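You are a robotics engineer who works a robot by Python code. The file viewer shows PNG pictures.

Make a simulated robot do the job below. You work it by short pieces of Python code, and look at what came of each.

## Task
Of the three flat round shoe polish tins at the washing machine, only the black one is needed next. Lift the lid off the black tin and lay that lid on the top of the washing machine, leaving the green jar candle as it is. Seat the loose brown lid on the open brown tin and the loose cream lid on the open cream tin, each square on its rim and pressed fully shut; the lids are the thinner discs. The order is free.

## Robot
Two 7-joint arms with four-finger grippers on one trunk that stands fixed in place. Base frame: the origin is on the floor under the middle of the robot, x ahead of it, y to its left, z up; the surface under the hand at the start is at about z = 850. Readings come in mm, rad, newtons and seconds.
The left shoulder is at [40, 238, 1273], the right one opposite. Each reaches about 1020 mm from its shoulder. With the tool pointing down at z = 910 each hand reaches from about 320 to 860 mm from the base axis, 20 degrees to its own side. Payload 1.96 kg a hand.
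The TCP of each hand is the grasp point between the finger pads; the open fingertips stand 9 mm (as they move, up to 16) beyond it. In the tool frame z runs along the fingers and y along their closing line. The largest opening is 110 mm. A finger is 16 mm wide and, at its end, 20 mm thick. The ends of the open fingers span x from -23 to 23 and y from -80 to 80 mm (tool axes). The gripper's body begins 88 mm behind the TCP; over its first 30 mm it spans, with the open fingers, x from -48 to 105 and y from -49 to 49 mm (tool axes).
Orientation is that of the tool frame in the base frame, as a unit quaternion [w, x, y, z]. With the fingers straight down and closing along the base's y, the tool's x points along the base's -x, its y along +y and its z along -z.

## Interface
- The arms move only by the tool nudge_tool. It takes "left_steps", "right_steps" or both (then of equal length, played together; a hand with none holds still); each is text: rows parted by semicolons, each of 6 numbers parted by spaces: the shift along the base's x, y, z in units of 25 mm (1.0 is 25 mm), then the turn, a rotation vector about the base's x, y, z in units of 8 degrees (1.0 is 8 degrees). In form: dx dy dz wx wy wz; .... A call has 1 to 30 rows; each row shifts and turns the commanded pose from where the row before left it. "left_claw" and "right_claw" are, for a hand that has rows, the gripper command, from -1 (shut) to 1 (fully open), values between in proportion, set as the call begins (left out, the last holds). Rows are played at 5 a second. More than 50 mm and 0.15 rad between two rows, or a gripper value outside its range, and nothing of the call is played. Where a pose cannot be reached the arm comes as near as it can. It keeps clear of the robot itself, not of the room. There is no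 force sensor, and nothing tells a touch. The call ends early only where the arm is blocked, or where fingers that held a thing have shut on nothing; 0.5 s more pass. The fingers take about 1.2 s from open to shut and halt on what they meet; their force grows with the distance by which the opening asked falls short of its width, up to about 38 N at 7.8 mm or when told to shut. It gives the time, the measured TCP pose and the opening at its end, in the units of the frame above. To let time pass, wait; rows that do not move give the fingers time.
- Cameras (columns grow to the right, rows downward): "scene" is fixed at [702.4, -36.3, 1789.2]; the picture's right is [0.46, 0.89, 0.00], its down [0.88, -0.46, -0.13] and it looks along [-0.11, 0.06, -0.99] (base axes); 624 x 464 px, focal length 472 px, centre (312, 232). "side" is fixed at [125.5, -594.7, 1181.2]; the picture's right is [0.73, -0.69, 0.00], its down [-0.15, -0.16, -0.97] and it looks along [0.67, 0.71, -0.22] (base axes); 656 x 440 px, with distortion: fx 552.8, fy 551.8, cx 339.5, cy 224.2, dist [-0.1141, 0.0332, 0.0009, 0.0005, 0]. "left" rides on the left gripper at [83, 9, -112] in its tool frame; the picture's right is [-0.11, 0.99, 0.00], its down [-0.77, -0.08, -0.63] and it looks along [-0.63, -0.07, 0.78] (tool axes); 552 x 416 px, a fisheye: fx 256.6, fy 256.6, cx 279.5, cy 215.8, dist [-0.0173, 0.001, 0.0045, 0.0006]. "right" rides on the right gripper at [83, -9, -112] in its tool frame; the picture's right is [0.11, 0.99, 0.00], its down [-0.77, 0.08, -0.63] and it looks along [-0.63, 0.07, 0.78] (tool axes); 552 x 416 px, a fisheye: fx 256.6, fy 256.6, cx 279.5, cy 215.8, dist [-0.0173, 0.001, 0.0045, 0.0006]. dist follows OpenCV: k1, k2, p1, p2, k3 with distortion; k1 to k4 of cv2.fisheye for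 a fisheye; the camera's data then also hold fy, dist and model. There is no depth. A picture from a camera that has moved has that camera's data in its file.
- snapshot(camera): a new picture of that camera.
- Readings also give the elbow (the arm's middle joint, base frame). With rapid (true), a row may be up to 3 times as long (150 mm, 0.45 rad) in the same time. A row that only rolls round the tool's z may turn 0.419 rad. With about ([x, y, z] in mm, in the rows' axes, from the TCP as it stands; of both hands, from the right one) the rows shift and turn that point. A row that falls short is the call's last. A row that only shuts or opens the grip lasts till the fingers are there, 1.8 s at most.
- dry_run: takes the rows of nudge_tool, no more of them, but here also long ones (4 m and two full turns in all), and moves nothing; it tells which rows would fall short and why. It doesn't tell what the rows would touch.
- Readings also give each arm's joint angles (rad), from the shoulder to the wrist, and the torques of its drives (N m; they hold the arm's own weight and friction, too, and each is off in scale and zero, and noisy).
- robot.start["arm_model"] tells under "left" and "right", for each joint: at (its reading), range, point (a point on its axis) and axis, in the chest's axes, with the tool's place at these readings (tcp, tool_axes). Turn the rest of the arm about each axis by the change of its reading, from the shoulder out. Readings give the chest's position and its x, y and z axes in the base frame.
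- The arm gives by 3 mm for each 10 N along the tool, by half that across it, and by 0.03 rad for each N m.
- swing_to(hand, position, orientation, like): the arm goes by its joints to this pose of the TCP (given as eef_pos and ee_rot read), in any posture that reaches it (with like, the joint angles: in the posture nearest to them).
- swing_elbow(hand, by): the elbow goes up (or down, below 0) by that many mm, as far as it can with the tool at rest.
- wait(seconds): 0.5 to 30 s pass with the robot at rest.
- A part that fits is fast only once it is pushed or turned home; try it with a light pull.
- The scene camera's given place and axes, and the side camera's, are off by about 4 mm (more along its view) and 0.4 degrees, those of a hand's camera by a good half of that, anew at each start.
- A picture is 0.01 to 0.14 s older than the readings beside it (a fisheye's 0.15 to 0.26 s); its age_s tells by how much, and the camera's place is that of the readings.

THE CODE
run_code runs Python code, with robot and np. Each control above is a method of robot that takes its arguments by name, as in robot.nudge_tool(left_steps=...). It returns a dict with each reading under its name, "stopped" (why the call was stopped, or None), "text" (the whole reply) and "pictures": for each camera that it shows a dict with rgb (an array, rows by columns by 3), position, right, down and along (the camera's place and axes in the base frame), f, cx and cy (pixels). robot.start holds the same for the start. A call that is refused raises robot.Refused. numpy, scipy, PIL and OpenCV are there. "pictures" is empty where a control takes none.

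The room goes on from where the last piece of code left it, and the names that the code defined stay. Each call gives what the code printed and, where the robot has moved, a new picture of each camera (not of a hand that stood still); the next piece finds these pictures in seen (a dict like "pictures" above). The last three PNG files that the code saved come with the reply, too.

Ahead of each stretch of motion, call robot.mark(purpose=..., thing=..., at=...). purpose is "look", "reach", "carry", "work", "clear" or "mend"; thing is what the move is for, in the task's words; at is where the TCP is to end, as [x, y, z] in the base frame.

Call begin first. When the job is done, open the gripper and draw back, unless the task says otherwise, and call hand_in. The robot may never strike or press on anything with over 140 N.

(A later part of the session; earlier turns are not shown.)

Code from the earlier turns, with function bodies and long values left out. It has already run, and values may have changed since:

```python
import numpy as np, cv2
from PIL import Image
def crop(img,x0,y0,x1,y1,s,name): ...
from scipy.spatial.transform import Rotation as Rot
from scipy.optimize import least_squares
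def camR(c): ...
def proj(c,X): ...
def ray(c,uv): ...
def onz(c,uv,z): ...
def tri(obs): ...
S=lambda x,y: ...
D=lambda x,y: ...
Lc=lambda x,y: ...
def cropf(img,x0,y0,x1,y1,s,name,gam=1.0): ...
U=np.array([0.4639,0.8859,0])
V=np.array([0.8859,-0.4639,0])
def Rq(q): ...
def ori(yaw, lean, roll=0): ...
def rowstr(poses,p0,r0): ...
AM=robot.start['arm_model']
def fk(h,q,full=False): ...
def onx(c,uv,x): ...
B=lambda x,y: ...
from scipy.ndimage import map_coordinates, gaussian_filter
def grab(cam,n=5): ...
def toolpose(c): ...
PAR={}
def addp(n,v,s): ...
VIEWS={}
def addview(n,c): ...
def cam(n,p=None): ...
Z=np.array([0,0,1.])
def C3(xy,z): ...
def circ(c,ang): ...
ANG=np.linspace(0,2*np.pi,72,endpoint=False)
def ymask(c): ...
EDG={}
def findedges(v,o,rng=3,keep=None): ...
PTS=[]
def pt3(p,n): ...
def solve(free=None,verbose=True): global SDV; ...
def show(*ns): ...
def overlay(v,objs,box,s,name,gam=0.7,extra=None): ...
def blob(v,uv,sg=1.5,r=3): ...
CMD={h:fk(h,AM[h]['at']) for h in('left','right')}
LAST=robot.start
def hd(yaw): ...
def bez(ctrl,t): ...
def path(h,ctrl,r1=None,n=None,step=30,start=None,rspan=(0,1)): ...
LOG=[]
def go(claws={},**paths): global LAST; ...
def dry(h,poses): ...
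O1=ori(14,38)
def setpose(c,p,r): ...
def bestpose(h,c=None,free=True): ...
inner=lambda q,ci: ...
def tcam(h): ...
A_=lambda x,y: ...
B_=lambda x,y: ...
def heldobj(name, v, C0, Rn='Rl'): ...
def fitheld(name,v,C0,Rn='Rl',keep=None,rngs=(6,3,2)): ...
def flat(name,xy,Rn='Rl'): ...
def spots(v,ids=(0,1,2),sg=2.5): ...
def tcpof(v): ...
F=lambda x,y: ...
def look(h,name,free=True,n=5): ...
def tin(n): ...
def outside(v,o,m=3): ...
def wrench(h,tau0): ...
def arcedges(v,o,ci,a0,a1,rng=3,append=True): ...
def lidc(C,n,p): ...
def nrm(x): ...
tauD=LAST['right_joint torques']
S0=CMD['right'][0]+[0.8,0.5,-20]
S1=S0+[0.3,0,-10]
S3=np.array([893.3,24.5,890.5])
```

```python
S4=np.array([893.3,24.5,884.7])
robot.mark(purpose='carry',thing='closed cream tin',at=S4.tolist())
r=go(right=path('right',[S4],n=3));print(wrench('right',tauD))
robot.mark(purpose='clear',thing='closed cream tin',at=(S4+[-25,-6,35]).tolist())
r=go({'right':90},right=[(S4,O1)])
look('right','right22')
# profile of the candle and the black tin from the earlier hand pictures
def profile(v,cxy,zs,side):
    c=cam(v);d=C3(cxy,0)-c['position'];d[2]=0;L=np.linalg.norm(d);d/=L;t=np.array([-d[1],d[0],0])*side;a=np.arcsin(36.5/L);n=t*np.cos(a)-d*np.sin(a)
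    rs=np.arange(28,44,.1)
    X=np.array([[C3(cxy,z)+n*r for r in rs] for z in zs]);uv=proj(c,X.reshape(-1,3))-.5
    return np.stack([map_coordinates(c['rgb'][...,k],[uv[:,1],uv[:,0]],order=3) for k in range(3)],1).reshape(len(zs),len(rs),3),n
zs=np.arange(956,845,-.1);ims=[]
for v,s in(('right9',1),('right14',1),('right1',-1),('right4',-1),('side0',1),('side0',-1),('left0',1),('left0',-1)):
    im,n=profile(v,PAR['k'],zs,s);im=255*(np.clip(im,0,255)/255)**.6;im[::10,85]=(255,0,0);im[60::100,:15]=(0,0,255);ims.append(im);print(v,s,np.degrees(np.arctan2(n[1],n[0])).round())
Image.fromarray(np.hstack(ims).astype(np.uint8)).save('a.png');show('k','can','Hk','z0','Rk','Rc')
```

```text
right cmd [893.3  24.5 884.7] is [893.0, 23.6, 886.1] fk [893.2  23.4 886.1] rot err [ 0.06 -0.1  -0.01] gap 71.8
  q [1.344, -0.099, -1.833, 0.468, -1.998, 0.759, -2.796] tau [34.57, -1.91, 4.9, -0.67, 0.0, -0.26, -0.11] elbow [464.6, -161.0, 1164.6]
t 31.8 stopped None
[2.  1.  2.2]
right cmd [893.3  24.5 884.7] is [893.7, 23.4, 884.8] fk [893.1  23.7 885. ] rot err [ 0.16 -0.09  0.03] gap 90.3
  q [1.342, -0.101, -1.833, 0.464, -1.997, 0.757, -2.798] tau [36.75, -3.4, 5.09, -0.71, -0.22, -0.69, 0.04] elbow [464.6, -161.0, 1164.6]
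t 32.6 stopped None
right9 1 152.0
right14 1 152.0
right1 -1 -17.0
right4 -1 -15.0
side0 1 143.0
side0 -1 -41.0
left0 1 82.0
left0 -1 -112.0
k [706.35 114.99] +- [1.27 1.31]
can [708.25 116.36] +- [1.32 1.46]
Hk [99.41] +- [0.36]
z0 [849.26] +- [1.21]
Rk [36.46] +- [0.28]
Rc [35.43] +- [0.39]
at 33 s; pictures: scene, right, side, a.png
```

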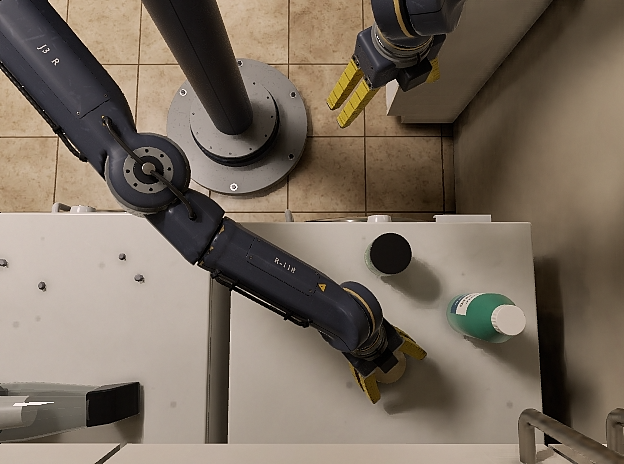

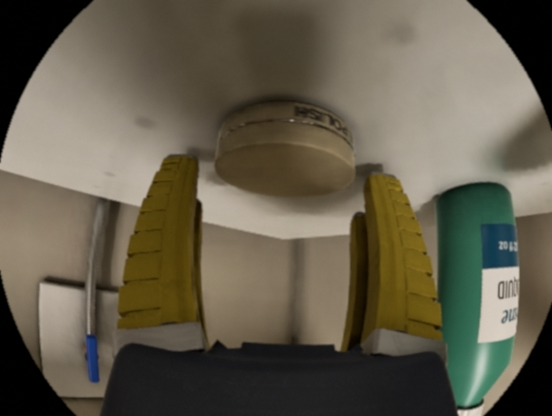

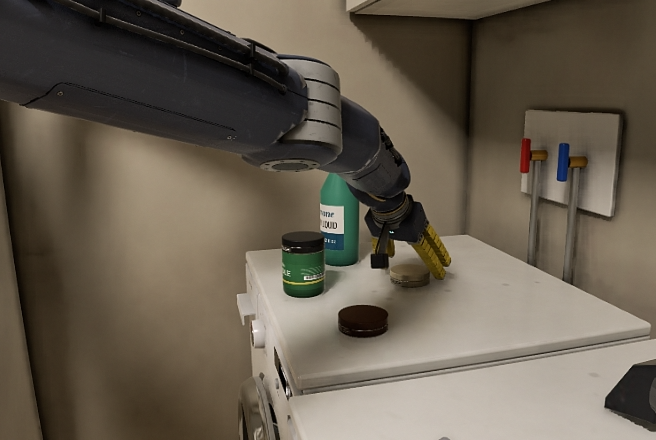

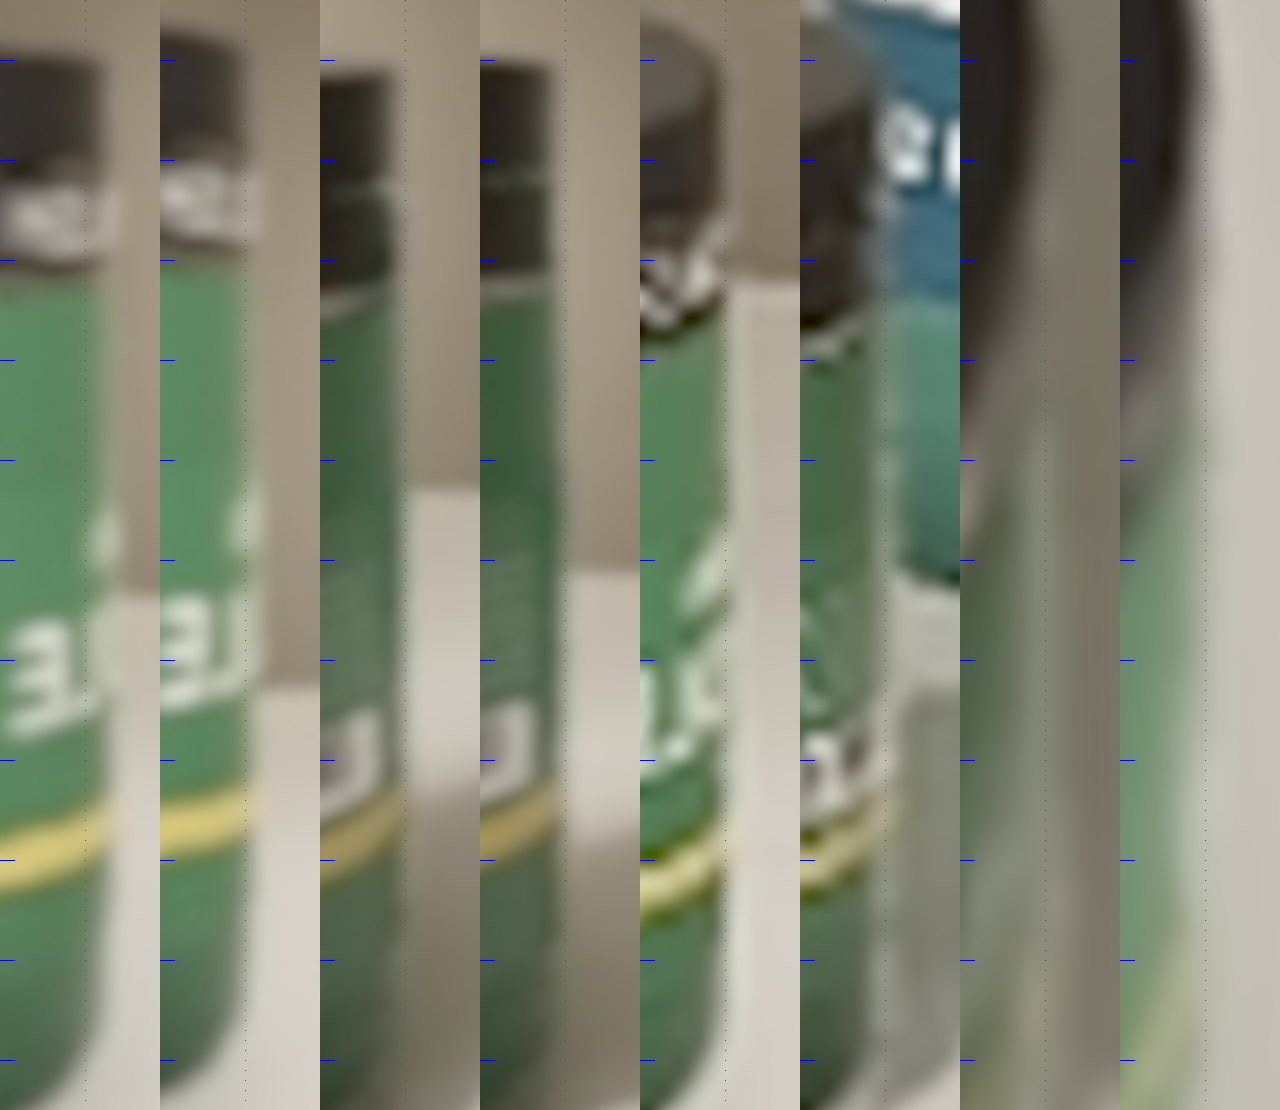

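```python
YR,YL=27,-53
OR=ori(YR,38);OL=ori(YL,82,180)
ztop=PAR['z0'][0]+PAR['Hk'][0];K=C3(PAR['k'],ztop)
GR=K+12.5*hd(YR)+[0,0,10.8];HR=GR+[0,0,28]-4*hd(YR)
SH=-16*hd(YL)+[0,0,2.5]
GL=K+SH-[0,0,10]-OL.apply([23.3,0,0.5]);HL=GL-OL.apply([0,0,50])
print(GR,GL,HL,(OL*CMD['left'][1].inv()).as_rotvec(degrees=True),np.degrees((OL*CMD['left'][1].inv()).magnitude()))
def path2(h,ctrl,r1,n,rspan=(0,1),ramp=.2):
    # trapezoid speed along a Bezier curve
    p0,r0=CMD[h];ts=np.linspace(0,1,201);pp=np.array([bez([p0]+list(ctrl),t) for t in ts]);s=np.r_[0,np.cumsum(np.linalg.norm(np.diff(pp,axis=0),axis=1))]
    w=(r1*r0.inv()).as_rotvec();x=(np.arange(n)+.5)/n;v=np.minimum(1,np.minimum(x,1-x)/ramp);us=np.cumsum(v)/v.sum()
    return [(bez([p0]+list(ctrl),np.interp(u*s[-1],s,ts)),Rot.from_rotvec(w*np.clip((u-rspan[0])/(rspan[1]-rspan[0]),0,1))*r0) for u in us]
N=23
pl=path2('left',[(540,230,1020),HL-OL.apply([0,0,70]),HL],OL,N,(0,.93),.15)
p0=CMD['right'][0]
pr=path2('right',[p0+[-20,-5,100],p0+[-70,10,125],HR+[30,-25,22],HR],OR,N)
def dry2(pl,pr): return robot.dry_run(left_steps=rowstr(pl,*CMD['left']),right_steps=rowstr(pr,*CMD['right']))['text']
print(dry('left',pl+[(GL,OL)]));print(dry('right',pr+[(GR,OR),(GR+SH,OR)]))
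print(dry2(pl+[(GL,OL)]*3,pr+[(GR,OR),(GR+SH,OR),(GR+SH+[0,0,20],OR)]))
print(np.c_[[x[0] for x in pl],[x[0]+x[1].apply([0,0,-228]) for x in pl],[x[0]+x[1].apply([100,0,-120]) for x in pl],[x[0] for x in pr],[x[0]+x[1].apply([100,-9,-120]) for x in pr]].round())
```

```text
[717.492 120.666 959.469] [694.476 130.754 918.166] [664.678 170.297 925.124] [-87.656  43.63  100.758] 140.4964555247145
every row is in reach
every row is in reach
every row is in reach
[[ 496.  183. 1143.  498.  186. 1371.  397.  183. 1264.  893.   24.  886.  747.  -21.  919.]
 [ 498.  185. 1137.  504.  197. 1365.  401.  186. 1260.  892.   24.  891.  746.  -22.  924.]
 [ 502.  189. 1127.  513.  215. 1354.  409.  190. 1253.  890.   24.  899.  745.  -23.  932.]
 [ 508.  193. 1114.  524.  239. 1336.  419.  196. 1243.  887.   24.  909.  742.  -25.  942.]
 [ 514.  198. 1100.  534.  264. 1317.  431.  203. 1232.  883.   24.  923.  738.  -27.  956.]
 [ 520.  202. 1087.  542.  288. 1297.  442.  211. 1222.  877.   25.  937.  733.  -28.  969.]
 [ 527.  205. 1073.  548.  311. 1274.  453.  218. 1211.  870.   26.  949.  727.  -28.  982.]
 [ 534.  208. 1060.  553.  332. 1251.  465.  226. 1199.  861.   29.  961.  719.  -27.  994.]
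 [ 542.  211. 1047.  555.  352. 1226.  476.  234. 1187.  851.   32.  971.  710.  -26. 1004.]
 [ 550.  213. 1034.  556.  369. 1200.  488.  241. 1175.  841.   37.  980.  700.  -23. 1013.]
 [ 559.  214. 1022.  556.  384. 1174.  499.  249. 1162.  829.   42.  987.  689.  -19. 1020.]
 [ 568.  215. 1009.  554.  396. 1147.  510.  256. 1149.  817.   48.  993.  678.  -14. 1026.]
 [ 577.  215.  997.  551.  405. 1120.  521.  262. 1135.  805.   55.  997.  666.   -9. 1030.]
 [ 587.  214.  985.  547.  411. 1093.  532.  268. 1121.  792.   63. 1000.  654.   -4. 1033.]
 [ 597.  213.  974.  542.  413. 1067.  542.  272. 1108.  780.   70. 1001.  643.    3. 1034.]
 [ 608.  210.  963.  537.  412. 1042.  553.  275. 1094.  768.   79. 1001.  632.    9. 1034.]
 [ 619.  206.  953.  531.  406. 1018.  562.  277. 1081.  756.   87. 1001.  620.   16. 1034.]
 [ 630.  201.  944.  526.  397.  997.  572.  276. 1068.  744.   96.  999.  609.   23. 1032.]
 [ 641.  194.  936.  520.  383.  977.  580.  274. 1056.  733.  104.  996.  599.   29. 1029.]
 [ 652.  185.  930.  516.  365.  962.  589.  269. 1046.  724.  111.  993.  591.   35. 1026.]
 [ 659.  177.  927.  523.  357.  959.  596.  261. 1042.  718.  115.  990.  586.   39. 1023.]
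 [ 663.  172.  925.  527.  352.  957.  600.  256. 1041.  715.  118.  988.  583.   41. 1021.]
 [ 665.  170.  925.  529.  351.  957.  602.  254. 1041.  714.  119.  987.  582.   42. 1020.]]
at 33 s; pictures: scene, side
```

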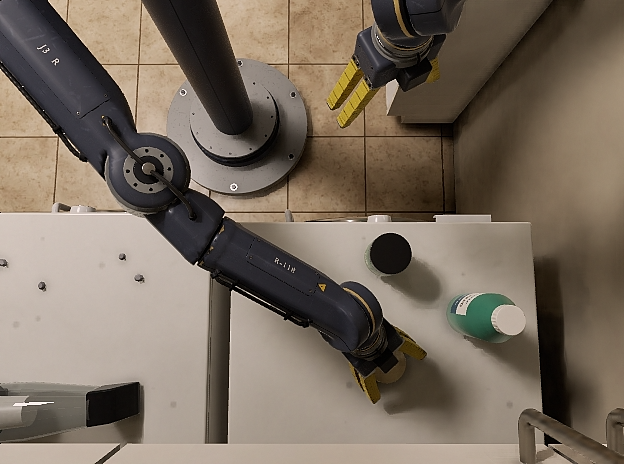

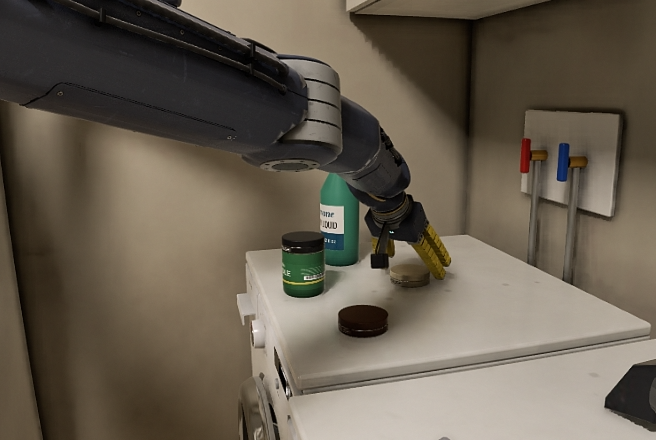

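```python
c=cam('side0')
for uv in((1,172),(20,300),(42,438)):
    d=ray(c,uv)[0];t=(-24.6-c['position']@V)/(d@V);X=c['position']+t*d;print('edge',X,X@U)
X,e=tri([(cam('scene0'),(387,115)),(cam('right0'),(441,55)),(cam('left0'),(352,4))]);print(X,e,X@U,X@V)
X,e=tri([(cam('scene0'),(401,123)),(cam('left0'),(371,21))]);print(X,e,X@U,X@V)
def ik(h,q,poses):
    q=np.array(q,float);lim=np.array(AM[h]['range']);out=[]
    for P_,R_ in poses:
        for it in range(12):
            p,r,pts,axs=fk(h,q,True);J=np.vstack([np.cross(axs,p-pts).T/1000,axs.T*.3]);e=np.r_[(P_-p)/1000,(R_*r.inv()).as_rotvec()*.3]
            q=np.clip(q+0.5*J.T@np.linalg.solve(J@J.T+1e-5*np.eye(6),e),lim[:,0],lim[:,1])
        out.append(q.copy())
    return np.array(out)
# check the predictor on the right arm's first move
t0=fk('right',AM['right']['at']);qq=ik('right',AM['right']['at'],path('right',[(700,-135,1040),(794.7,-100.1,920)],O1,start=t0));print(qq[-1],fk('right',qq[-1],True)[2][3],LOG[0][0]['right_joint angles'],LOG[0][0]['right_elbow'])
def elb(pl):
    qq=ik('left',LAST['left_joint angles'],pl);E=np.array([fk('left',q,True)[2][3] for q in qq]);return np.c_[E.round(),(E@U).round(),(E@V).round(),qq.round(2)]
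print(elb(pl+[(GL,OL)])[1::2])
```

```text
edge [ 375.525  770.16  1033.958] 856.4906135880267
edge [381.118 780.841 728.395] 868.547961985417
edge [378.868 776.546 358.203] 863.698768468963
[258.2 508.6 103.8] [array([1.2, 0.1]), array([ 1.1, -2.4]), array([-1.2,  2.4])] 570.34772 -7.200160000000017
[333.9 520.9 233.1] [array([ 7.1, -4.7]), array([-7.2, -0.1])] 616.36152 54.156500000000015
[ 1.196  0.425 -1.391  1.382 -2.717  1.217 -2.645] [ 429.84  -391.002 1126.072] [1.333, 0.431, -1.634, 1.379, -2.583, 1.077, -2.471] [444.2, -394.7, 1172.1]
[[ 377.    517.   1346.    633.     94.      1.79    0.75   -1.6     2.04   -1.95    1.9    -2.4 ]
 [ 362.    542.   1305.    648.     69.      1.67    0.83   -1.52    2.     -1.88    1.8    -2.31]
 [ 340.    565.   1262.    658.     39.      1.52    0.9    -1.43    1.94   -1.78    1.66   -2.19]
 [ 316.    582.   1224.    662.     10.      1.37    0.96   -1.35    1.88   -1.67    1.5    -2.09]
 [ 294.    593.   1189.    661.    -15.      1.22    1.     -1.27    1.83   -1.54    1.32   -1.99]
 [ 273.    597.   1157.    656.    -35.      1.06    1.01   -1.19    1.78   -1.39    1.13   -1.9 ]
 [ 257.    596.   1124.    647.    -49.      0.91    1.     -1.11    1.73   -1.25    0.94   -1.82]
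 [ 243.    587.   1088.    633.    -57.      0.77    0.97   -1.03    1.7    -1.1     0.75   -1.74]
 [ 232.    570.   1050.    613.    -59.      0.64    0.91   -0.94    1.67   -0.98    0.55   -1.64]
 [ 227.    546.   1013.    589.    -52.      0.56    0.82   -0.89    1.66   -0.89    0.33   -1.52]
 [ 239.    534.   1009.    584.    -36.      0.58    0.79   -0.91    1.63   -0.9     0.33   -1.51]
 [ 274.    500.   1002.    570.     11.      0.66    0.69   -0.97    1.53   -0.92    0.31   -1.48]]
at 33 s; pictures: none, as the robot has not moved
```

```python
def ikz(h,P_,R_,ez,q0):
    lim=np.array(AM[h]['range'])
    def f(q):
        p,r,pts,axs=fk(h,q,True);return np.r_[P_-p,(R_*r.inv()).as_rotvec()*300,(pts[3][2]-ez)*.2,(q-q0)*.05]
    s=least_squares(f,np.clip(q0,lim[:,0]+1e-3,lim[:,1]-1e-3),bounds=(lim[:,0],lim[:,1]));return s.x,np.abs(s.fun[:6]).max()
q0=np.array(LAST['left_joint angles'])
HL=GL-OL.apply([0,0,55])+[0,0,8]
for ez in(1200,1240,1280):
    q1,e=ikz('left',HL,OL,ez,np.array([1.4,.8,-1.7,1.7,-.9,.9,-1.0]));print(ez,q1,e)
    rows=[]
    for u in np.linspace(0,1,9):
        p,r,pts,axs=fk('left',q0+(q1-q0)*u,True);E=pts[3];rows.append(np.r_[p,p@V,np.linalg.norm(p[:2]-K[:2]),r.apply([0,0,100]),E,E@U,E@V])
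    print(np.round(rows))
```

```text
1200 [ 1.127  0.895 -1.741  1.637  0.861  0.401 -3.002] 4.737132508109507
[[ 495.  182. 1145.  354.  222.   -0.   -0. -100.  381.  508. 1360.  627.  102.]
 [ 454.  150. 1118.  333.  255.  -29.  -22.  -93.  382.  515. 1329.  634.   99.]
 [ 428.  114. 1116.  326.  278.  -50.  -46.  -74.  380.  523. 1298.  639.   94.]
 [ 428.   82. 1128.  341.  280.  -56.  -69.  -46.  375.  530. 1267.  643.   86.]
 [ 459.   62. 1139.  378.  253.  -46.  -87.  -19.  367.  537. 1238.  645.   76.]
 [ 515.   60. 1133.  429.  199.  -22.  -97.    2.  356.  543. 1211.  647.   63.]
 [ 581.   81. 1098.  477.  130.    9.  -99.   10.  343.  550. 1185.  647.   49.]
 [ 636.  122. 1029.  507.   70.   38.  -92.    4.  328.  557. 1160.  645.   32.]
 [ 663.  176.  935.  506.   75.   58.  -80.  -15.  311.  563. 1138.  643.   14.]]
1240 [ 1.164  0.891 -1.792  1.631  0.87   0.426 -3.002] 7.091843611176462
[[ 495.  182. 1145.  354.  222.   -0.   -0. -100.  381.  508. 1360.  627.  102.]
 [ 454.  151. 1118.  332.  255.  -30.  -21.  -93.  382.  515. 1330.  634.   99.]
 [ 427.  116. 1115.  325.  279.  -50.  -45.  -74.  380.  522. 1300.  639.   94.]
 [ 427.   84. 1127.  340.  281.  -57.  -68.  -47.  375.  529. 1272.  643.   87.]
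 [ 458.   64. 1138.  376.  253.  -47.  -86.  -19.  368.  536. 1244.  645.   77.]
 [ 514.   62. 1132.  427.  200.  -23.  -97.    1.  358.  543. 1217.  647.   65.]
 [ 580.   82. 1096.  476.  131.    7.  -99.    9.  346.  549. 1192.  647.   51.]
 [ 636.  122. 1029.  507.   71.   37.  -93.    3.  332.  556. 1168.  646.   36.]
 [ 664.  177.  936.  506.   75.   58.  -80.  -15.  316.  562. 1146.  644.   19.]]
1280 [ 1.201  0.887 -1.843  1.625  0.879  0.45  -3.002] 9.383952463059815
[[ 495.  182. 1145.  354.  222.   -0.   -0. -100.  381.  508. 1360.  627.  102.]
 [ 454.  152. 1118.  331.  256.  -30.  -21.  -93.  382.  515. 1331.  633.   99.]
 [ 427.  118. 1115.  323.  280.  -51.  -44.  -74.  380.  522. 1303.  639.   94.]
 [ 426.   86. 1126.  338.  281.  -57.  -67.  -47.  375.  529. 1276.  643.   87.]
 [ 457.   66. 1137.  374.  254.  -48.  -85.  -20.  369.  535. 1249.  645.   78.]
 [ 513.   63. 1130.  425.  201.  -25.  -97.    0.  360.  542. 1223.  647.   67.]
 [ 578.   82. 1095.  474.  132.    6.  -99.    8.  348.  549. 1199.  648.   54.]
 [ 635.  123. 1029.  506.   72.   36.  -93.    2.  335.  555. 1176.  647.   40.]
 [ 665.  178.  937.  506.   76.   57.  -81.  -15.  321.  561. 1155.  646.   24.]]
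at 33 s; pictures: none, as the robot has not moved
```

```python
def ikall(h,P_,R_,ez,n=14):
    lim=np.array(AM[h]['range']);rs=np.random.RandomState(0);sol=[]
    def f(q):
        p,r,pts,axs=fk(h,q,True);return np.r_[P_-p,(R_*r.inv()).as_rotvec()*300,(pts[3][2]-ez)]
    for i in range(n):
        qi=np.r_[1.4,.8,-1.9,1.65,rs.uniform(-2.7,2.7,3)];s=least_squares(f,qi,bounds=(lim[:,0],lim[:,1]),max_nfev=40)
        if np.abs(s.fun).max()<.5 and not any(np.abs(s.x-x).max()<.05 for x in sol): sol.append(s.x)
    return sol
def jpath(q1,n=9):
    rows=[]
    for u in np.linspace(0,1,n):
        p,r,pts,axs=fk('left',q0+(q1-q0)*u,True);E=pts[3];rows.append(np.r_[p,p@V,np.linalg.norm(p[:2]-K[:2]),r.apply([0,0,100]),E,E@U,E@V])
    return np.round(rows)
SOL={}
for ez in(1200,1250,1300):
    SOL[ez]=ikall('left',HL,OL,ez)
    for q1 in SOL[ez]: E=fk('left',q1,True)[2][3];print(ez,q1,E.round(),round(E@U),round(E@V))
for q1 in SOL[1250]: print(q1);print(jpath(q1))
```

```text
1200 [ 1.403  0.814 -2.199  1.649  1.231  0.686  2.918] [ 356.  542. 1200.] 645 64
1200 [ 1.404  0.814 -2.2    1.649 -1.557 -0.686  0.129] [ 356.  542. 1200.] 645 64
1250 [ 1.583  0.677 -2.548  1.649  1.342  0.969  2.812] [ 397.  501. 1250.] 628 119
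1250 [ 1.583  0.676 -2.549  1.649 -1.284 -0.969  0.186] [ 397.  501. 1250.] 628 119
[ 1.583  0.677 -2.548  1.649  1.342  0.969  2.812]
[[ 495.  182. 1145.  354.  222.   -0.   -0. -100.  381.  508. 1360.  627.  102.]
 [ 429.  162. 1115.  305.  282.  -40.  -12.  -91.  386.  506. 1346.  628.  107.]
 [ 382.  134. 1117.  276.  325.  -69.  -29.  -66.  390.  505. 1332.  628.  111.]
 [ 371.  101. 1135.  282.  335.  -79.  -50.  -34.  393.  503. 1318.  628.  115.]
 [ 401.   71. 1148.  322.  309.  -69.  -72.   -4.  395.  502. 1304.  628.  117.]
 [ 463.   56. 1139.  384.  251.  -42.  -90.   15.  397.  502. 1290.  628.  119.]
 [ 541.   65. 1098.  449.  173.   -5.  -98.   19.  398.  501. 1277.  628.  120.]
 [ 613.  104. 1026.  495.   94.   32.  -95.    8.  398.  501. 1263.  628.  120.]
 [ 662.  174.  934.  505.   74.   60.  -79.  -14.  397.  501. 1250.  628.  119.]]
[ 1.583  0.676 -2.549  1.649 -1.284 -0.969  0.186]
[[ 495.  182. 1145.  354.  222.   -0.   -0. -100.  381.  508. 1360.  627.  102.]
 [ 531.  153. 1097.  400.  179.    5.  -16.  -99.  386.  506. 1346.  627.  107.]
 [ 562.  126. 1053.  439.  145.   10.  -32.  -94.  390.  505. 1332.  628.  111.]
 [ 590.  107. 1016.  473.  117.   17.  -48.  -86.  393.  503. 1318.  628.  115.]
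 [ 615.   97.  986.  500.   93.   25.  -61.  -75.  395.  502. 1304.  628.  117.]
 [ 637.   99.  963.  519.   71.   35.  -70.  -62.  397.  501. 1290.  628.  119.]
 [ 655.  114.  947.  527.   52.   45.  -76.  -47.  398.  501. 1277.  628.  120.]
 [ 664.  140.  937.  523.   50.   54.  -79.  -31.  398.  501. 1263.  628.  120.]
 [ 662.  174.  934.  505.   74.   60.  -79.  -14.  397.  501. 1250.  628.  119.]]
at 33 s; pictures: none, as the robot has not moved
```

```python
def planB(YH,YT,N=26,verbose=True):
    global OH,OT,GT,HT,SH,GH,HH,pl,pr
    OH=ori(YH,82,180);OT=ori(YT,38)
    GT=K+12.5*hd(YT)+[0,0,10.8];HT=GT+[0,0,30]-5*hd(YT)
    SH=-16*hd(YH)+[0,0,2.5]
    GH=K+SH-[0,0,10]-OH.apply([23.3,0,0.5]);HH=GH-OH.apply([0,0,50])+[0,0,5]
    pl=path2('left',[(600,175,1110),HT+[-15,15,35],HT],OT,N)
    p0=CMD['right'][0]
    pr=path2('right',[p0+[-25,-6,110],p0+[-130,-50,150],HH+[-45,-75,50],HH],OH,N,ramp=.13)
    x=(np.arange(N)+.5)/N;v=np.clip(np.minimum(x-.06,1-x)/.08,0,1);us=np.cumsum(v)/v.sum()
    pr=[(p,ori(14+(YH-14)*u,38+44*u**1.3,180*u)) for (p,_),u in zip(pr,us)]
    print('max row',max(np.degrees((b[1]*a[1].inv()).magnitude()) for a,b in zip(pr[:-1],pr[1:])))
    print(dry2(pl+[(GT,OT),(GT+SH,OT),(GT+SH+[0,0,20],OT)],pr+[(GH,OH)]*3))
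    if verbose:
        print(elb(pl+[(GT,OT)])[2::4])
        qq=ik('right',LAST['right_joint angles'],pr+[(GH,OH)])
        box=np.array([(x,y,z) for x in(-23,23) for y in(-70,-45,45,70) for z in(13,-20,-55)]+[(x,y,z) for x in(-48,0,48) for y in(-49,0,49) for z in(-88,-150)]+[(x,y,z) for x in(75,116) for y in(-28,10) for z in(-88,-145)])
        rows=[]
        for (p,r),q in zip(pr+[(GH,OH)],qq):
            X=p+r.apply(box);dist=lambda c,top,R:np.hypot(np.maximum(np.linalg.norm(X[:,:2]-c,axis=1)-R,0),np.maximum(X[:,2]-top,0)).min()
            rows.append(np.r_[p.round(),X[:,2].min().round(),round(dist(K[:2],949,38)),round(dist(PAR['bt'],871,38)),round(dist(PAR['ct'],871,37)),round(dist(np.array([881,208]),1060,43)),fk('right',q,True)[2][3].round(),q.round(1)])
        print(np.array(rows))
np.set_printoptions(linewidth=200)
planB(30,-52)
```

```text
max row 8.326933168377233
left hand would fall short: row 23, 24, 25, 26, 27 (row 23: joint 7 at its end (1 is at the shoulder); short by 8.0 mm and 0.035 rad; another posture of the arm reaches the last pose)
right hand would fall short: row 13, 14, 15, 16, 17, 18, 19, 20, 21, 22, 23, 24, 25, 26, 27, 28, 29 (row 13: joint 5 at its end (1 is at the shoulder); short by 8.0 mm and 0.07 rad; another posture of the arm reaches the last pose)
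[[ 382.    508.   1357.    628.    102.      1.82    0.73   -1.63    2.05   -1.99    1.9    -2.47]
 [ 385.    509.   1340.    630.    105.      1.77    0.73   -1.63    1.99   -2.05    1.77   -2.61]
 [ 390.    508.   1313.    631.    110.      1.69    0.73   -1.62    1.93   -2.1     1.59   -2.75]
 [ 395.    504.   1281.    630.    116.      1.6     0.72   -1.6     1.85   -2.13    1.4    -2.9 ]
 [ 401.    496.   1258.    625.    125.      1.54    0.69   -1.63    1.75   -2.08    1.15   -3.  ]
 [ 416.    473.   1293.    612.    149.      1.66    0.63   -1.95    1.65   -1.82    0.7    -3.  ]
 [ 432.    442.   1311.    592.    178.      1.72    0.54   -2.19    1.58   -1.65    0.43   -3.  ]]
[[ 893.    24.   887.   863.    57.    60.     7.    68.   464.  -163.  1167.     1.3   -0.1   -1.8    0.5   -2.     0.8   -2.8]
 [ 891.    24.   894.   870.    61.    60.     7.    68.   468.  -173.  1174.     1.4   -0.1   -1.8    0.5   -2.     0.8   -2.7]
 [ 887.    23.   906.   878.    65.    61.    11.    70.   472.  -190.  1185.     1.4   -0.    -1.9    0.6   -2.1    0.8   -2.6]
 [ 881.    21.   921.   888.    63.    64.    21.    74.   477.  -213.  1198.     1.4    0.    -1.9    0.7   -2.1    0.8   -2.4]
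 [ 872.    18.   935.   896.    52.    71.    31.    75.   479.  -236.  1208.     1.4    0.1   -1.9    0.9   -2.2    0.8   -2.2]
 [ 863.    16.   948.   903.    40.    80.    42.    77.   479.  -258.  1215.     1.5    0.1   -1.8    1.    -2.3    0.8   -2. ]
 [ 851.    13.   959.   909.    32.    92.    53.    80.   478.  -279.  1218.     1.5    0.2   -1.8    1.1   -2.4    0.9   -1.8]
 [ 838.    10.   969.   914.    34.   105.    65.    86.   476.  -299.  1216.     1.5    0.2   -1.8    1.2   -2.5    0.9   -1.6]
 [ 824.     8.   977.   918.    44.   102.    77.    93.   472.  -319.  1211.     1.4    0.3   -1.7    1.3   -2.6    1.    -1.4]
 [ 810.     6.   984.   922.    51.    93.    90.   102.   467.  -336.  1202.     1.4    0.3   -1.7    1.4   -2.7    1.    -1.3]
 [ 794.     4.   989.   924.    58.    87.   104.   112.   461.  -352.  1190.     1.4    0.3   -1.6    1.5   -2.8    1.1   -1.1]
 [ 778.     3.   993.   926.    68.    83.   116.   124.   454.  -366.  1178.     1.3    0.4   -1.6    1.5   -2.9    1.1   -1. ]
 [ 762.     3.   995.   928.    69.    78.   126.   137.   450.  -377.  1176.     1.3    0.4   -1.6    1.6   -2.9    1.1   -0.8]
 [ 745.     3.   995.   929.    58.    68.   137.   150.   448.  -386.  1181.     1.4    0.4   -1.7    1.7   -2.9    1.1   -0.5]
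 [ 729.     4.   994.   926.    49.    62.   149.   164.   448.  -392.  1192.     1.4    0.4   -1.7    1.8   -2.9    1.1   -0.3]
 [ 713.     7.   992.   922.    42.    59.   161.   178.   451.  -393.  1209.     1.4    0.4   -1.8    1.8   -2.9    1.1   -0. ]
 [ 697.    10.   989.   918.    37.    62.   173.   191.   457.  -385.  1236.     1.5    0.4   -2.     1.9   -2.9    1.2    0.3]
 [ 682.    15.   984.   915.    36.    71.   183.   204.   468.  -357.  1283.     1.6    0.3   -2.2    2.    -2.9    1.2    0.7]
 [ 668.    21.   978.   911.    36.    83.   187.   215.   474.  -263.  1364.     1.8    0.1   -2.5    2.1   -2.9    1.4    1.2]
 [ 655.    29.   971.   908.    39.    93.   189.   223.   442.  -109.  1410.     2.    -0.3   -2.6    2.1   -2.9    1.4    1.8]
 [ 646.    39.   962.   904.    41.    96.   187.   227.   416.   -49.  1414.     2.    -0.4   -2.6    2.1   -2.9    1.5    2.2]
 [ 640.    50.   952.   901.    41.    86.   181.   227.   419.   -49.  1405.     2.    -0.4   -2.6    2.    -2.9    1.5    2.4]
 [ 640.    63.   942.   899.    39.    75.   173.   222.   423.   -49.  1392.     1.9   -0.4   -2.6    2.    -2.9    1.6    2.5]
 [ 643.    73.   935.   898.    36.    62.   166.   216.   427.   -49.  1380.     1.9   -0.4   -2.6    2.    -2.9    1.6    2.7]
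 [ 645.    79.   931.   895.    33.    56.   161.   212.   429.   -49.  1372.     1.9   -0.4   -2.6    1.9   -2.9    1.6    2.8]
 [ 646.    80.   930.   895.    32.    54.   160.   211.   429.   -49.  1369.     1.9   -0.4   -2.6    1.9   -2.9    1.7    2.8]
 [ 689.   105.   918.   883.     7.    54.   118.   162.   435.   -49.  1342.     1.8   -0.4   -2.6    1.7   -2.9    1.5    2.8]]
at 33 s; pictures: scene, side
```

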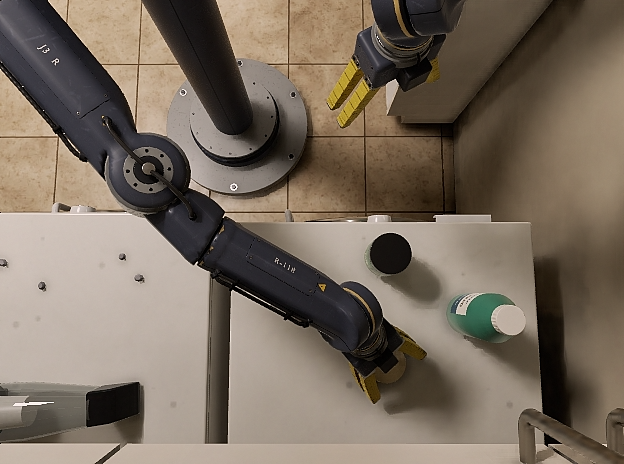

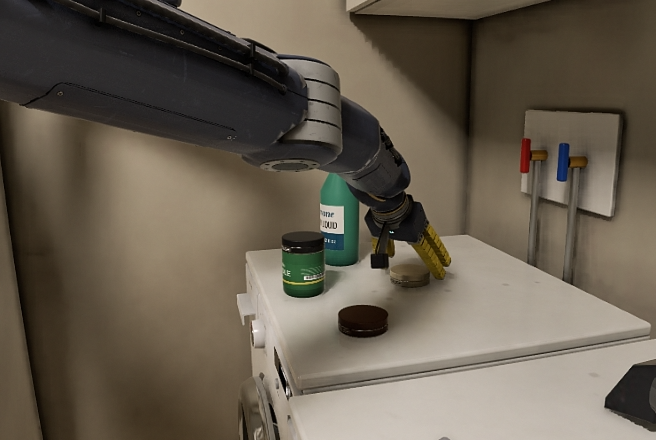

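```python
planB(55,-25,verbose=False)
planB(62,-20)
```

```text
max row 8.278378373770314
every row is in reach
max row 8.291778821306067
every row is in reach
[[ 383.    507.   1358.    627.    104.      1.82    0.72   -1.63    2.05   -2.      1.91   -2.45]
 [ 390.    502.   1345.    625.    112.      1.78    0.71   -1.64    2.     -2.09    1.81   -2.49]
 [ 399.    495.   1323.    623.    124.      1.72    0.69   -1.65    1.95   -2.2     1.68   -2.51]
 [ 408.    486.   1295.    619.    136.      1.64    0.67   -1.66    1.9    -2.32    1.53   -2.51]
 [ 415.    475.   1263.    613.    148.      1.55    0.64   -1.66    1.83   -2.44    1.38   -2.49]
 [ 420.    464.   1228.    605.    157.      1.46    0.61   -1.65    1.77   -2.56    1.24   -2.47]
 [ 420.    455.   1200.    598.    161.      1.39    0.58   -1.66    1.72   -2.63    1.16   -2.44]]
[[ 893.    24.   887.   862.    57.    60.     7.    68.   464.  -162.  1167.     1.3   -0.1   -1.8    0.5   -2.     0.8   -2.8]
 [ 891.    24.   893.   869.    60.    60.     7.    68.   467.  -172.  1174.     1.4   -0.1   -1.8    0.5   -2.     0.8   -2.8]
 [ 888.    23.   904.   877.    66.    60.    10.    70.   472.  -189.  1184.     1.4   -0.    -1.9    0.6   -2.1    0.8   -2.6]
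 [ 882.    21.   918.   885.    64.    62.    18.    73.   476.  -214.  1195.     1.4    0.    -1.9    0.7   -2.1    0.8   -2.5]
 [ 875.    19.   931.   893.    61.    67.    28.    75.   478.  -238.  1203.     1.4    0.1   -1.8    0.8   -2.2    0.8   -2.3]
 [ 866.    16.   944.   899.    52.    74.    37.    77.   478.  -261.  1208.     1.4    0.1   -1.8    0.9   -2.2    0.8   -2.1]
 [ 856.    13.   955.   905.    45.    83.    47.    81.   477.  -284.  1210.     1.4    0.2   -1.8    1.    -2.3    0.8   -2. ]
 [ 845.    10.   965.   910.    46.    93.    58.    86.   473.  -307.  1207.     1.4    0.2   -1.7    1.1   -2.4    0.8   -1.8]
 [ 833.     7.   974.   915.    52.   104.    68.    93.   469.  -328.  1202.     1.4    0.3   -1.7    1.2   -2.4    0.8   -1.7]
 [ 820.     4.   981.   918.    64.   100.    80.   102.   462.  -348.  1192.     1.4    0.3   -1.6    1.3   -2.5    0.8   -1.5]
 [ 806.     1.   987.   922.    76.    91.    92.   112.   454.  -367.  1180.     1.4    0.4   -1.6    1.4   -2.5    0.8   -1.4]
 [ 792.    -1.   991.   925.    85.    85.   101.   123.   445.  -384.  1165.     1.3    0.4   -1.5    1.5   -2.6    0.8   -1.3]
 [ 777.    -4.   994.   928.    85.    80.   110.   135.   435.  -398.  1149.     1.3    0.4   -1.5    1.5   -2.6    0.8   -1.2]
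 [ 762.    -5.   995.   929.    75.    77.   121.   147.   423.  -411.  1130.     1.2    0.5   -1.4    1.6   -2.6    0.8   -1.1]
 [ 746.    -6.   995.   926.    67.    67.   132.   160.   410.  -421.  1110.     1.1    0.5   -1.3    1.6   -2.7    0.8   -1. ]
 [ 731.    -6.   993.   923.    61.    58.   144.   172.   396.  -429.  1090.     1.1    0.5   -1.3    1.7   -2.7    0.8   -0.9]
 [ 716.    -5.   990.   919.    58.    54.   156.   184.   382.  -434.  1069.     1.     0.5   -1.2    1.7   -2.7    0.8   -0.8]
 [ 702.    -3.   986.   916.    56.    53.   166.   194.   367.  -437.  1048.     0.9    0.5   -1.1    1.7   -2.6    0.7   -0.8]
 [ 689.     1.   979.   912.    56.    58.   165.   202.   352.  -437.  1028.     0.9    0.5   -1.1    1.8   -2.6    0.7   -0.7]
 [ 677.     8.   971.   908.    56.    65.   162.   207.   339.  -434.  1009.     0.8    0.5   -1.     1.8   -2.6    0.6   -0.6]
 [ 669.    16.   961.   904.    55.    64.   152.   208.   328.  -427.   993.     0.8    0.5   -1.     1.7   -2.5    0.6   -0.6]
 [ 666.    27.   951.   900.    51.    61.   141.   203.   322.  -419.   982.     0.7    0.5   -1.     1.7   -2.4    0.5   -0.6]
 [ 667.    38.   941.   898.    44.    45.   128.   195.   324.  -411.   979.     0.7    0.5   -1.     1.6   -2.2    0.4   -0.6]
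 [ 670.    47.   935.   898.    38.    35.   118.   186.   332.  -408.   986.     0.8    0.5   -1.1    1.6   -1.9    0.3   -0.7]
 [ 673.    52.   931.   895.    33.    28.   113.   180.   333.  -400.   982.     0.8    0.4   -1.1    1.5   -1.6    0.3   -0.9]
 [ 674.    54.   930.   895.    32.    24.   111.   178.   330.  -395.   976.     0.7    0.4   -1.1    1.5   -1.5    0.3   -1. ]
 [ 697.    98.   918.   883.     7.    21.    96.   130.   345.  -343.   968.     0.7    0.3   -1.     1.4   -1.5    0.3   -1.1]]
at 33 s; pictures: scene, side
```

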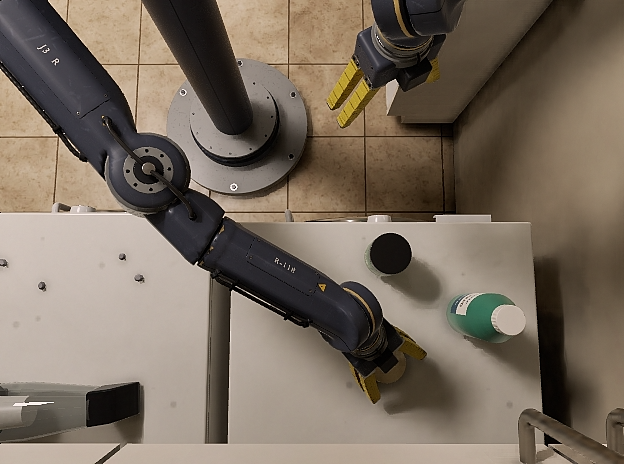

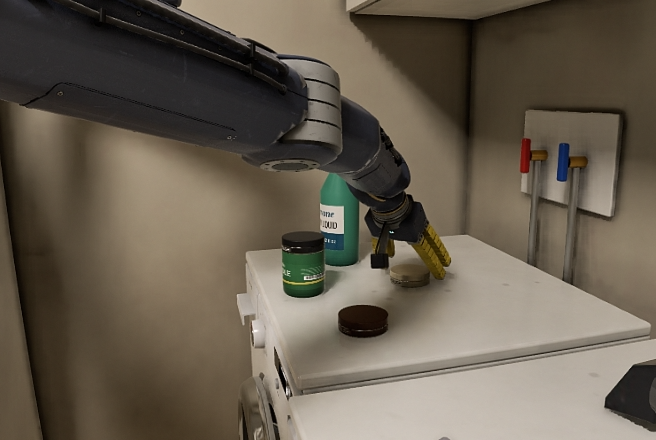

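```python
X,e=tri([(cam('scene0'),(211,213)),(cam('side0'),(289,398))]);print('dryer corner',X,e,X@V)
YH,YT=58,-22
planB(YH,YT,verbose=False)
pr=[(p+[0,0,8*min(1,max(0,(i-12)/10))],r) for i,(p,r) in enumerate(pr)]
d=dry2(pl,pr);print(d)
if X[2]<875 and d.startswith('every'):
    robot.mark(purpose='reach',thing='black tin and its lid',at=GH.round(1).tolist())
    r=go({'left':88},left=pl,right=pr)
    look('right','right23');look('left','left23');addview('side23',grab('side'));addview('scene23',grab('scene'))
    overlay('right23',['k'],(130,20,430,260),4,'a.png',.55);_=overlay('left23',['k'],(130,0,430,240),4,'b.png',.55)
```

```text
dryer corner [ 467.5 -146.1  846.2] [array([-0. ,  0.2]), array([-0.3, -0. ])] 481.93404
max row 8.282676035423448
every row is in reach
every row is in reach
left cmd [713.3 112.2 989.5] is [713.8, 111.9, 989.5] fk [713.9 113.1 989.1] rot err [-0.11  0.23  0.12] gap 88.6
  q [1.435, 0.607, -1.648, 1.752, -2.564, 1.178, -2.496] tau [31.43, 2.09, 14.19, 2.05, -0.55, -0.66, 0.06] elbow [418.5, 464.4, 1217.7]
right cmd [669.7  56.3 938.1] is [671.4, 55.1, 937.7] fk [671.1  55.3 937.4] rot err [-0.08 -0.27 -0.35] gap 90.3
  q [0.698, 0.419, -1.025, 1.587, -2.011, 0.276, -0.483] tau [24.98, 0.42, 8.88, 7.66, 0.29, -1.08, -0.04] elbow [317.3, -392.7, 965.4]
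t 38.3 stopped None
at 38 s; pictures: scene, right, left, side, a.png, b.png
```

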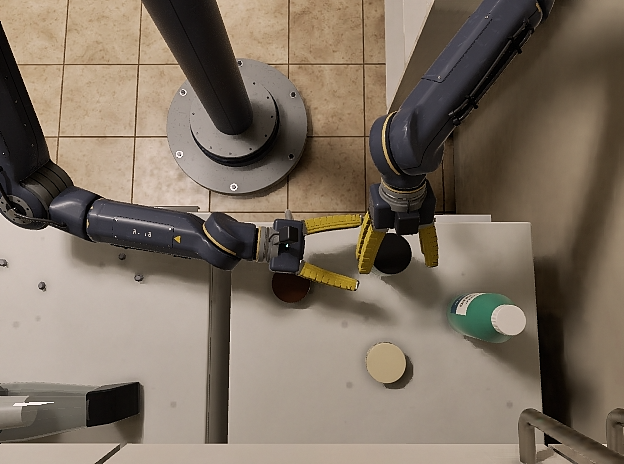

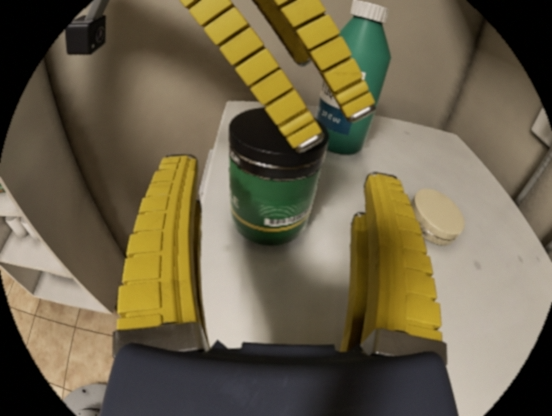

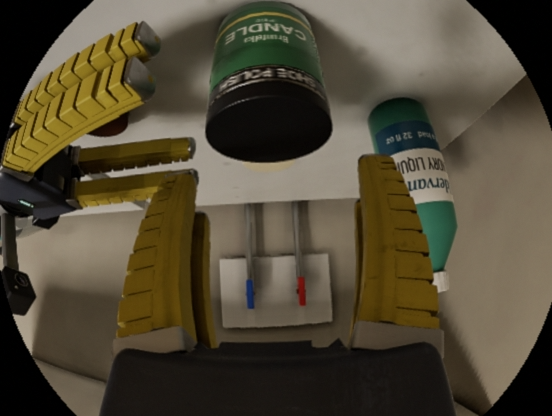

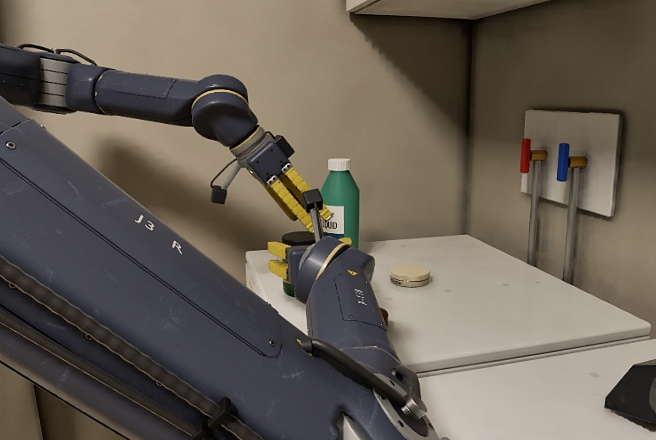

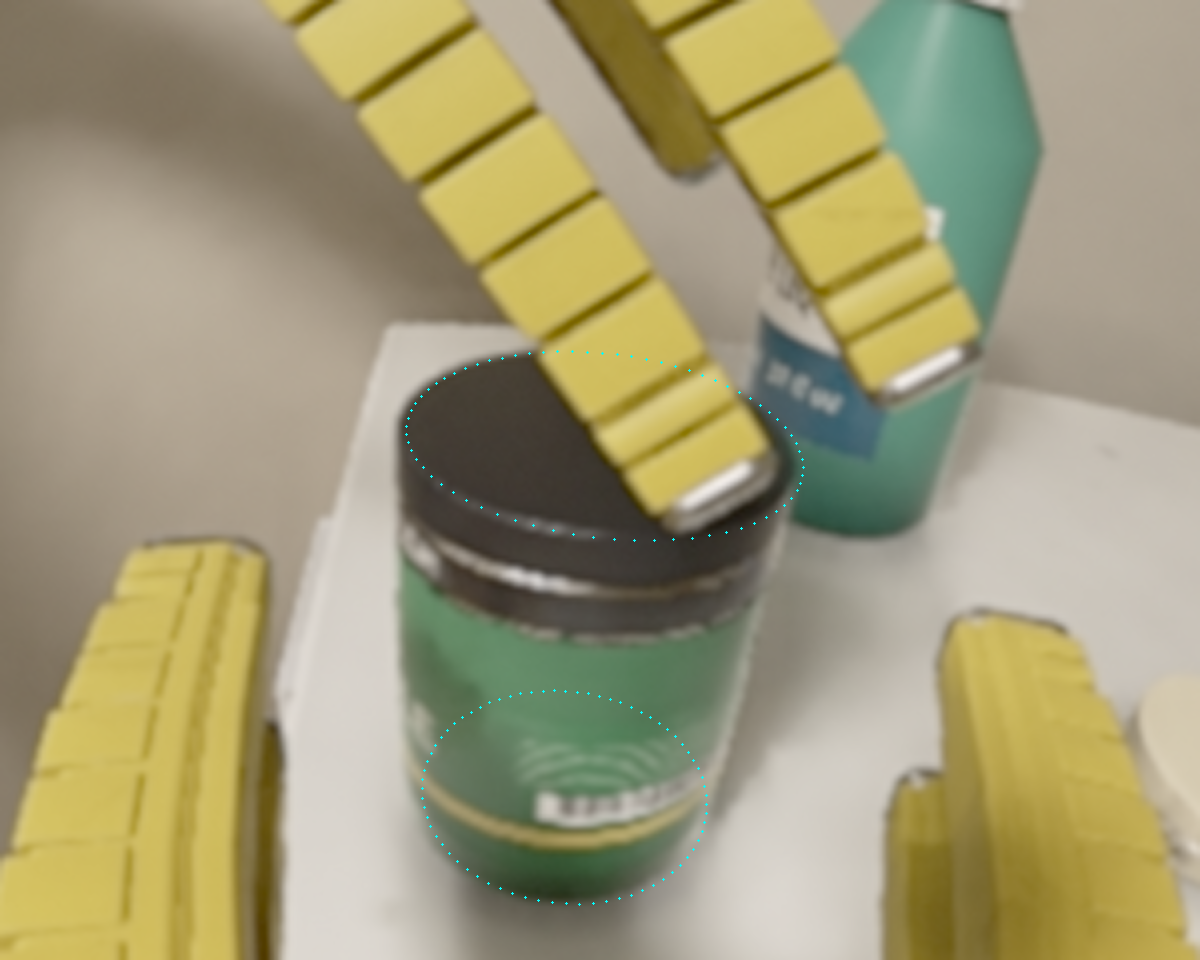

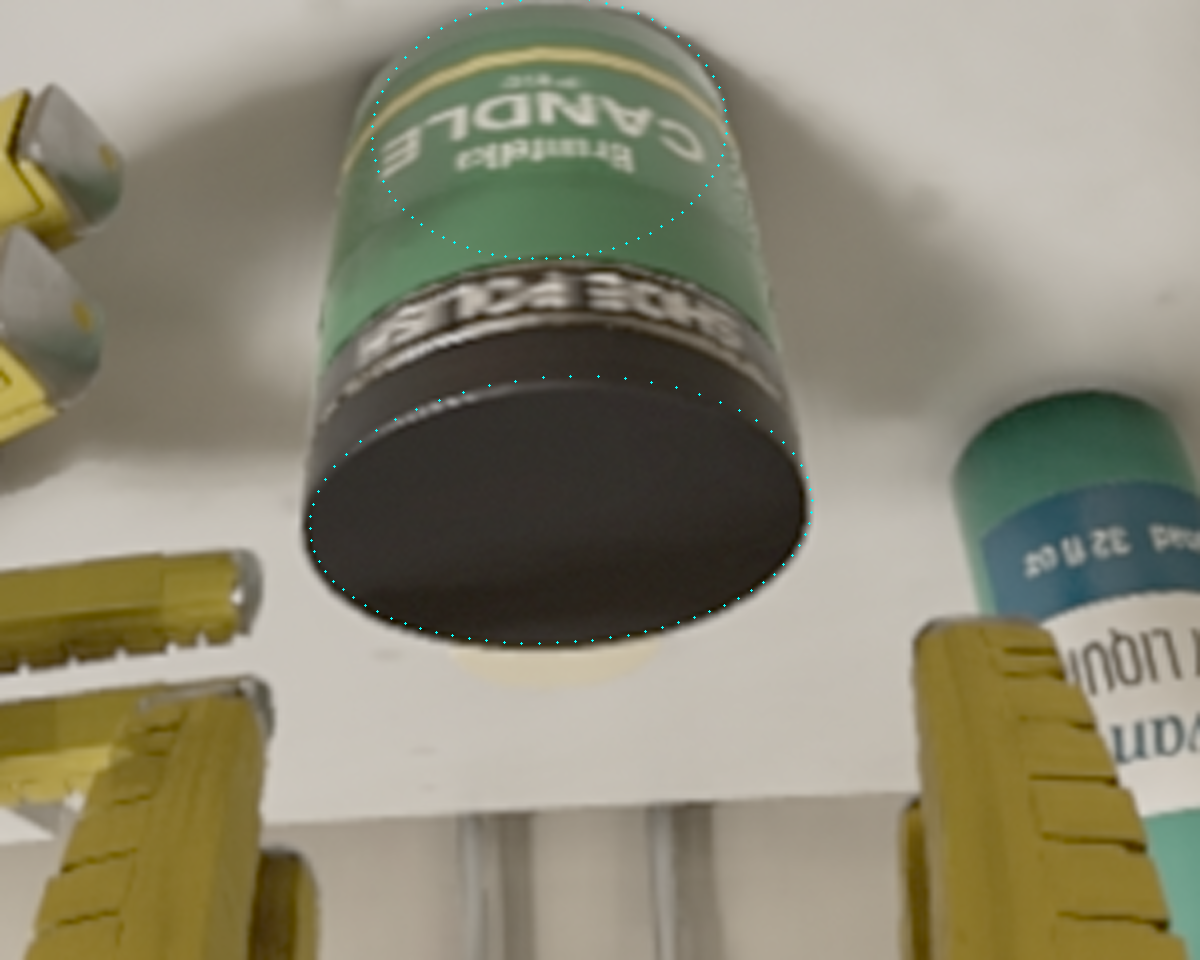

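```python
for key in list(EDG):
    if key[1]=='k':
        EDG[key]=EDG[key][EDG[key][:,0]==1]
        if len(EDG[key])==0: del EDG[key]
    if key[0] in('right7','right8','right10','right11','right17','scene18','side18') : EDG.pop(key,None)
PTS[:]=[x for x in PTS if x[0] not in('right3','right5','right7','right8')]
act=lambda:[n for n in PAR if not(n.startswith('v_') and not any(k[0]==n[2:] for k in EDG)) and not(n[0]=='h' and n[1:].isdigit() and not any(k[1]==n for k in EDG))]
for rg in(4,2):
    findedges('left23','k',rg,lambda q,ci:ci==1)
    findedges('right23','k',rg,lambda q,ci:ci==1 and (q[0]<260 or q[0]>324))
    solve(act(),rg==2)
show('k','Hk','z0','Rk','c_left','c_right','v_left23','v_right23')
for h in('left','right'): p,r_=tcpof(h+'23');print(h,p,p-CMD[h][0],(r_*CMD[h][1].inv()).as_rotvec(degrees=True))
ztop=PAR['z0'][0]+PAR['Hk'][0];print(ztop)
ex=np.vstack([circ((C3(PAR['k'],ztop-dz),R,Z),ANG[::2]) for dz,R in((10,36.5),(20.5,36))])
overlay('right23',['k'],(210,95,345,195),9,'a.png',.55,ex);_=overlay('left23',['k'],(190,50,350,175),8,'b.png',.55,ex)
tl=tcam('left');print(tl['position']);Q=lambda x,y:(130+x/4,y/4)
print(onx(tl,[Q(975,615),Q(930,632),Q(215,688),Q(245,700)],22.5))
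```

```text
scene0 bl 74 -0.07 0.12 | scene0 cl 74 0.00 0.26 | scene0 k 40 -0.03 0.11 | side0 bl 74 -0.02 0.08 | side0 cl 60 -0.14 0.15 | side0 bt 76 -0.03 0.10 | side0 ct 75 -0.03 0.15 | side0 k 34 -0.10 0.21 | left0 ct 72 0.22 0.22 | left0 k 39 0.10 0.10 | right0 bl 74 0.33 0.33 | right0 cl 44 -0.11 0.16 | right0 bt 76 0.24 0.25 | right1 bl 74 0.04 0.08 | right1 cl 58 -0.01 0.19 | right1 ct 50 -0.05 0.16 | right1 bt 16 0.02 0.08 | right1 k 16 0.73 0.73 | right2 bl 74 -0.04 0.10 | right2 cl 48 0.03 0.16 | right4 bl2 76 0.01 0.10 | right4 cl 62 0.02 0.13 | right2 bt 6 0.03 0.19 | right4 bt 10 -0.14 0.19 | right6 bl2 74 -0.00 0.13 | right6 cl 52 0.01 0.13 | right9 cl 56 0.02 0.15 | right9 h9 60 -0.00 0.16 | right9 bt 35 -0.18 0.37 | right9 ct 41 -0.12 0.36 | right9 k 2 -1.09 1.09 | right15 cl 58 -0.02 0.23 | right16 cl 66 0.06 0.17 | right16 ct 59 -0.28 0.32 | right18 h18 82 -0.03 0.14 | right18 ct 49 0.13 0.54 | scene0 ct 62 0.35 0.46 | left23 k 44 -0.01 0.10 | right23 k 20 -0.01 0.09 | left0 d1 [ 0.9 -0.1] | 
k [705.12 115.16] +- [0.85 0.81]
Hk [99.76] +- [0.41]
z0 [849.58] +- [0.74]
Rk [36.57] +- [0.21]
c_left [ 1.558 -0.506 -3.588 -0.002  0.001 -0.   ] +- [1.09 0.89 1.26 0.   0.   0.  ]
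c_right [-0.19   0.493 -2.15  -0.001 -0.002  0.001] +- [0.6  0.57 1.1  0.   0.   0.  ]
v_left23 [ 0.127 -0.259  0.043  0.001  0.    -0.   ] +- [0.53 0.54 0.58 0.   0.   0.  ]
v_right23 [ 0.042  0.012  0.085 -0.     0.     0.   ] +- [0.58 0.58 0.57 0.   0.   0.  ]
left [713.815 112.424 989.051] [ 0.506  0.243 -0.419] [-0.009  0.194  0.082]
right [670.762  55.545 937.688] [ 1.105 -0.718 -0.436] [-0.093 -0.128 -0.225]
949.3362872697497
[  85.474   10.831 -114.466]
[[ 22.5    57.391  11.375]
 [ 22.5    49.317   6.765]
 [ 22.5   -52.081  11.11 ]
 [ 22.5   -45.575   5.956]]
at 38 s; pictures: a.png, b.png
```

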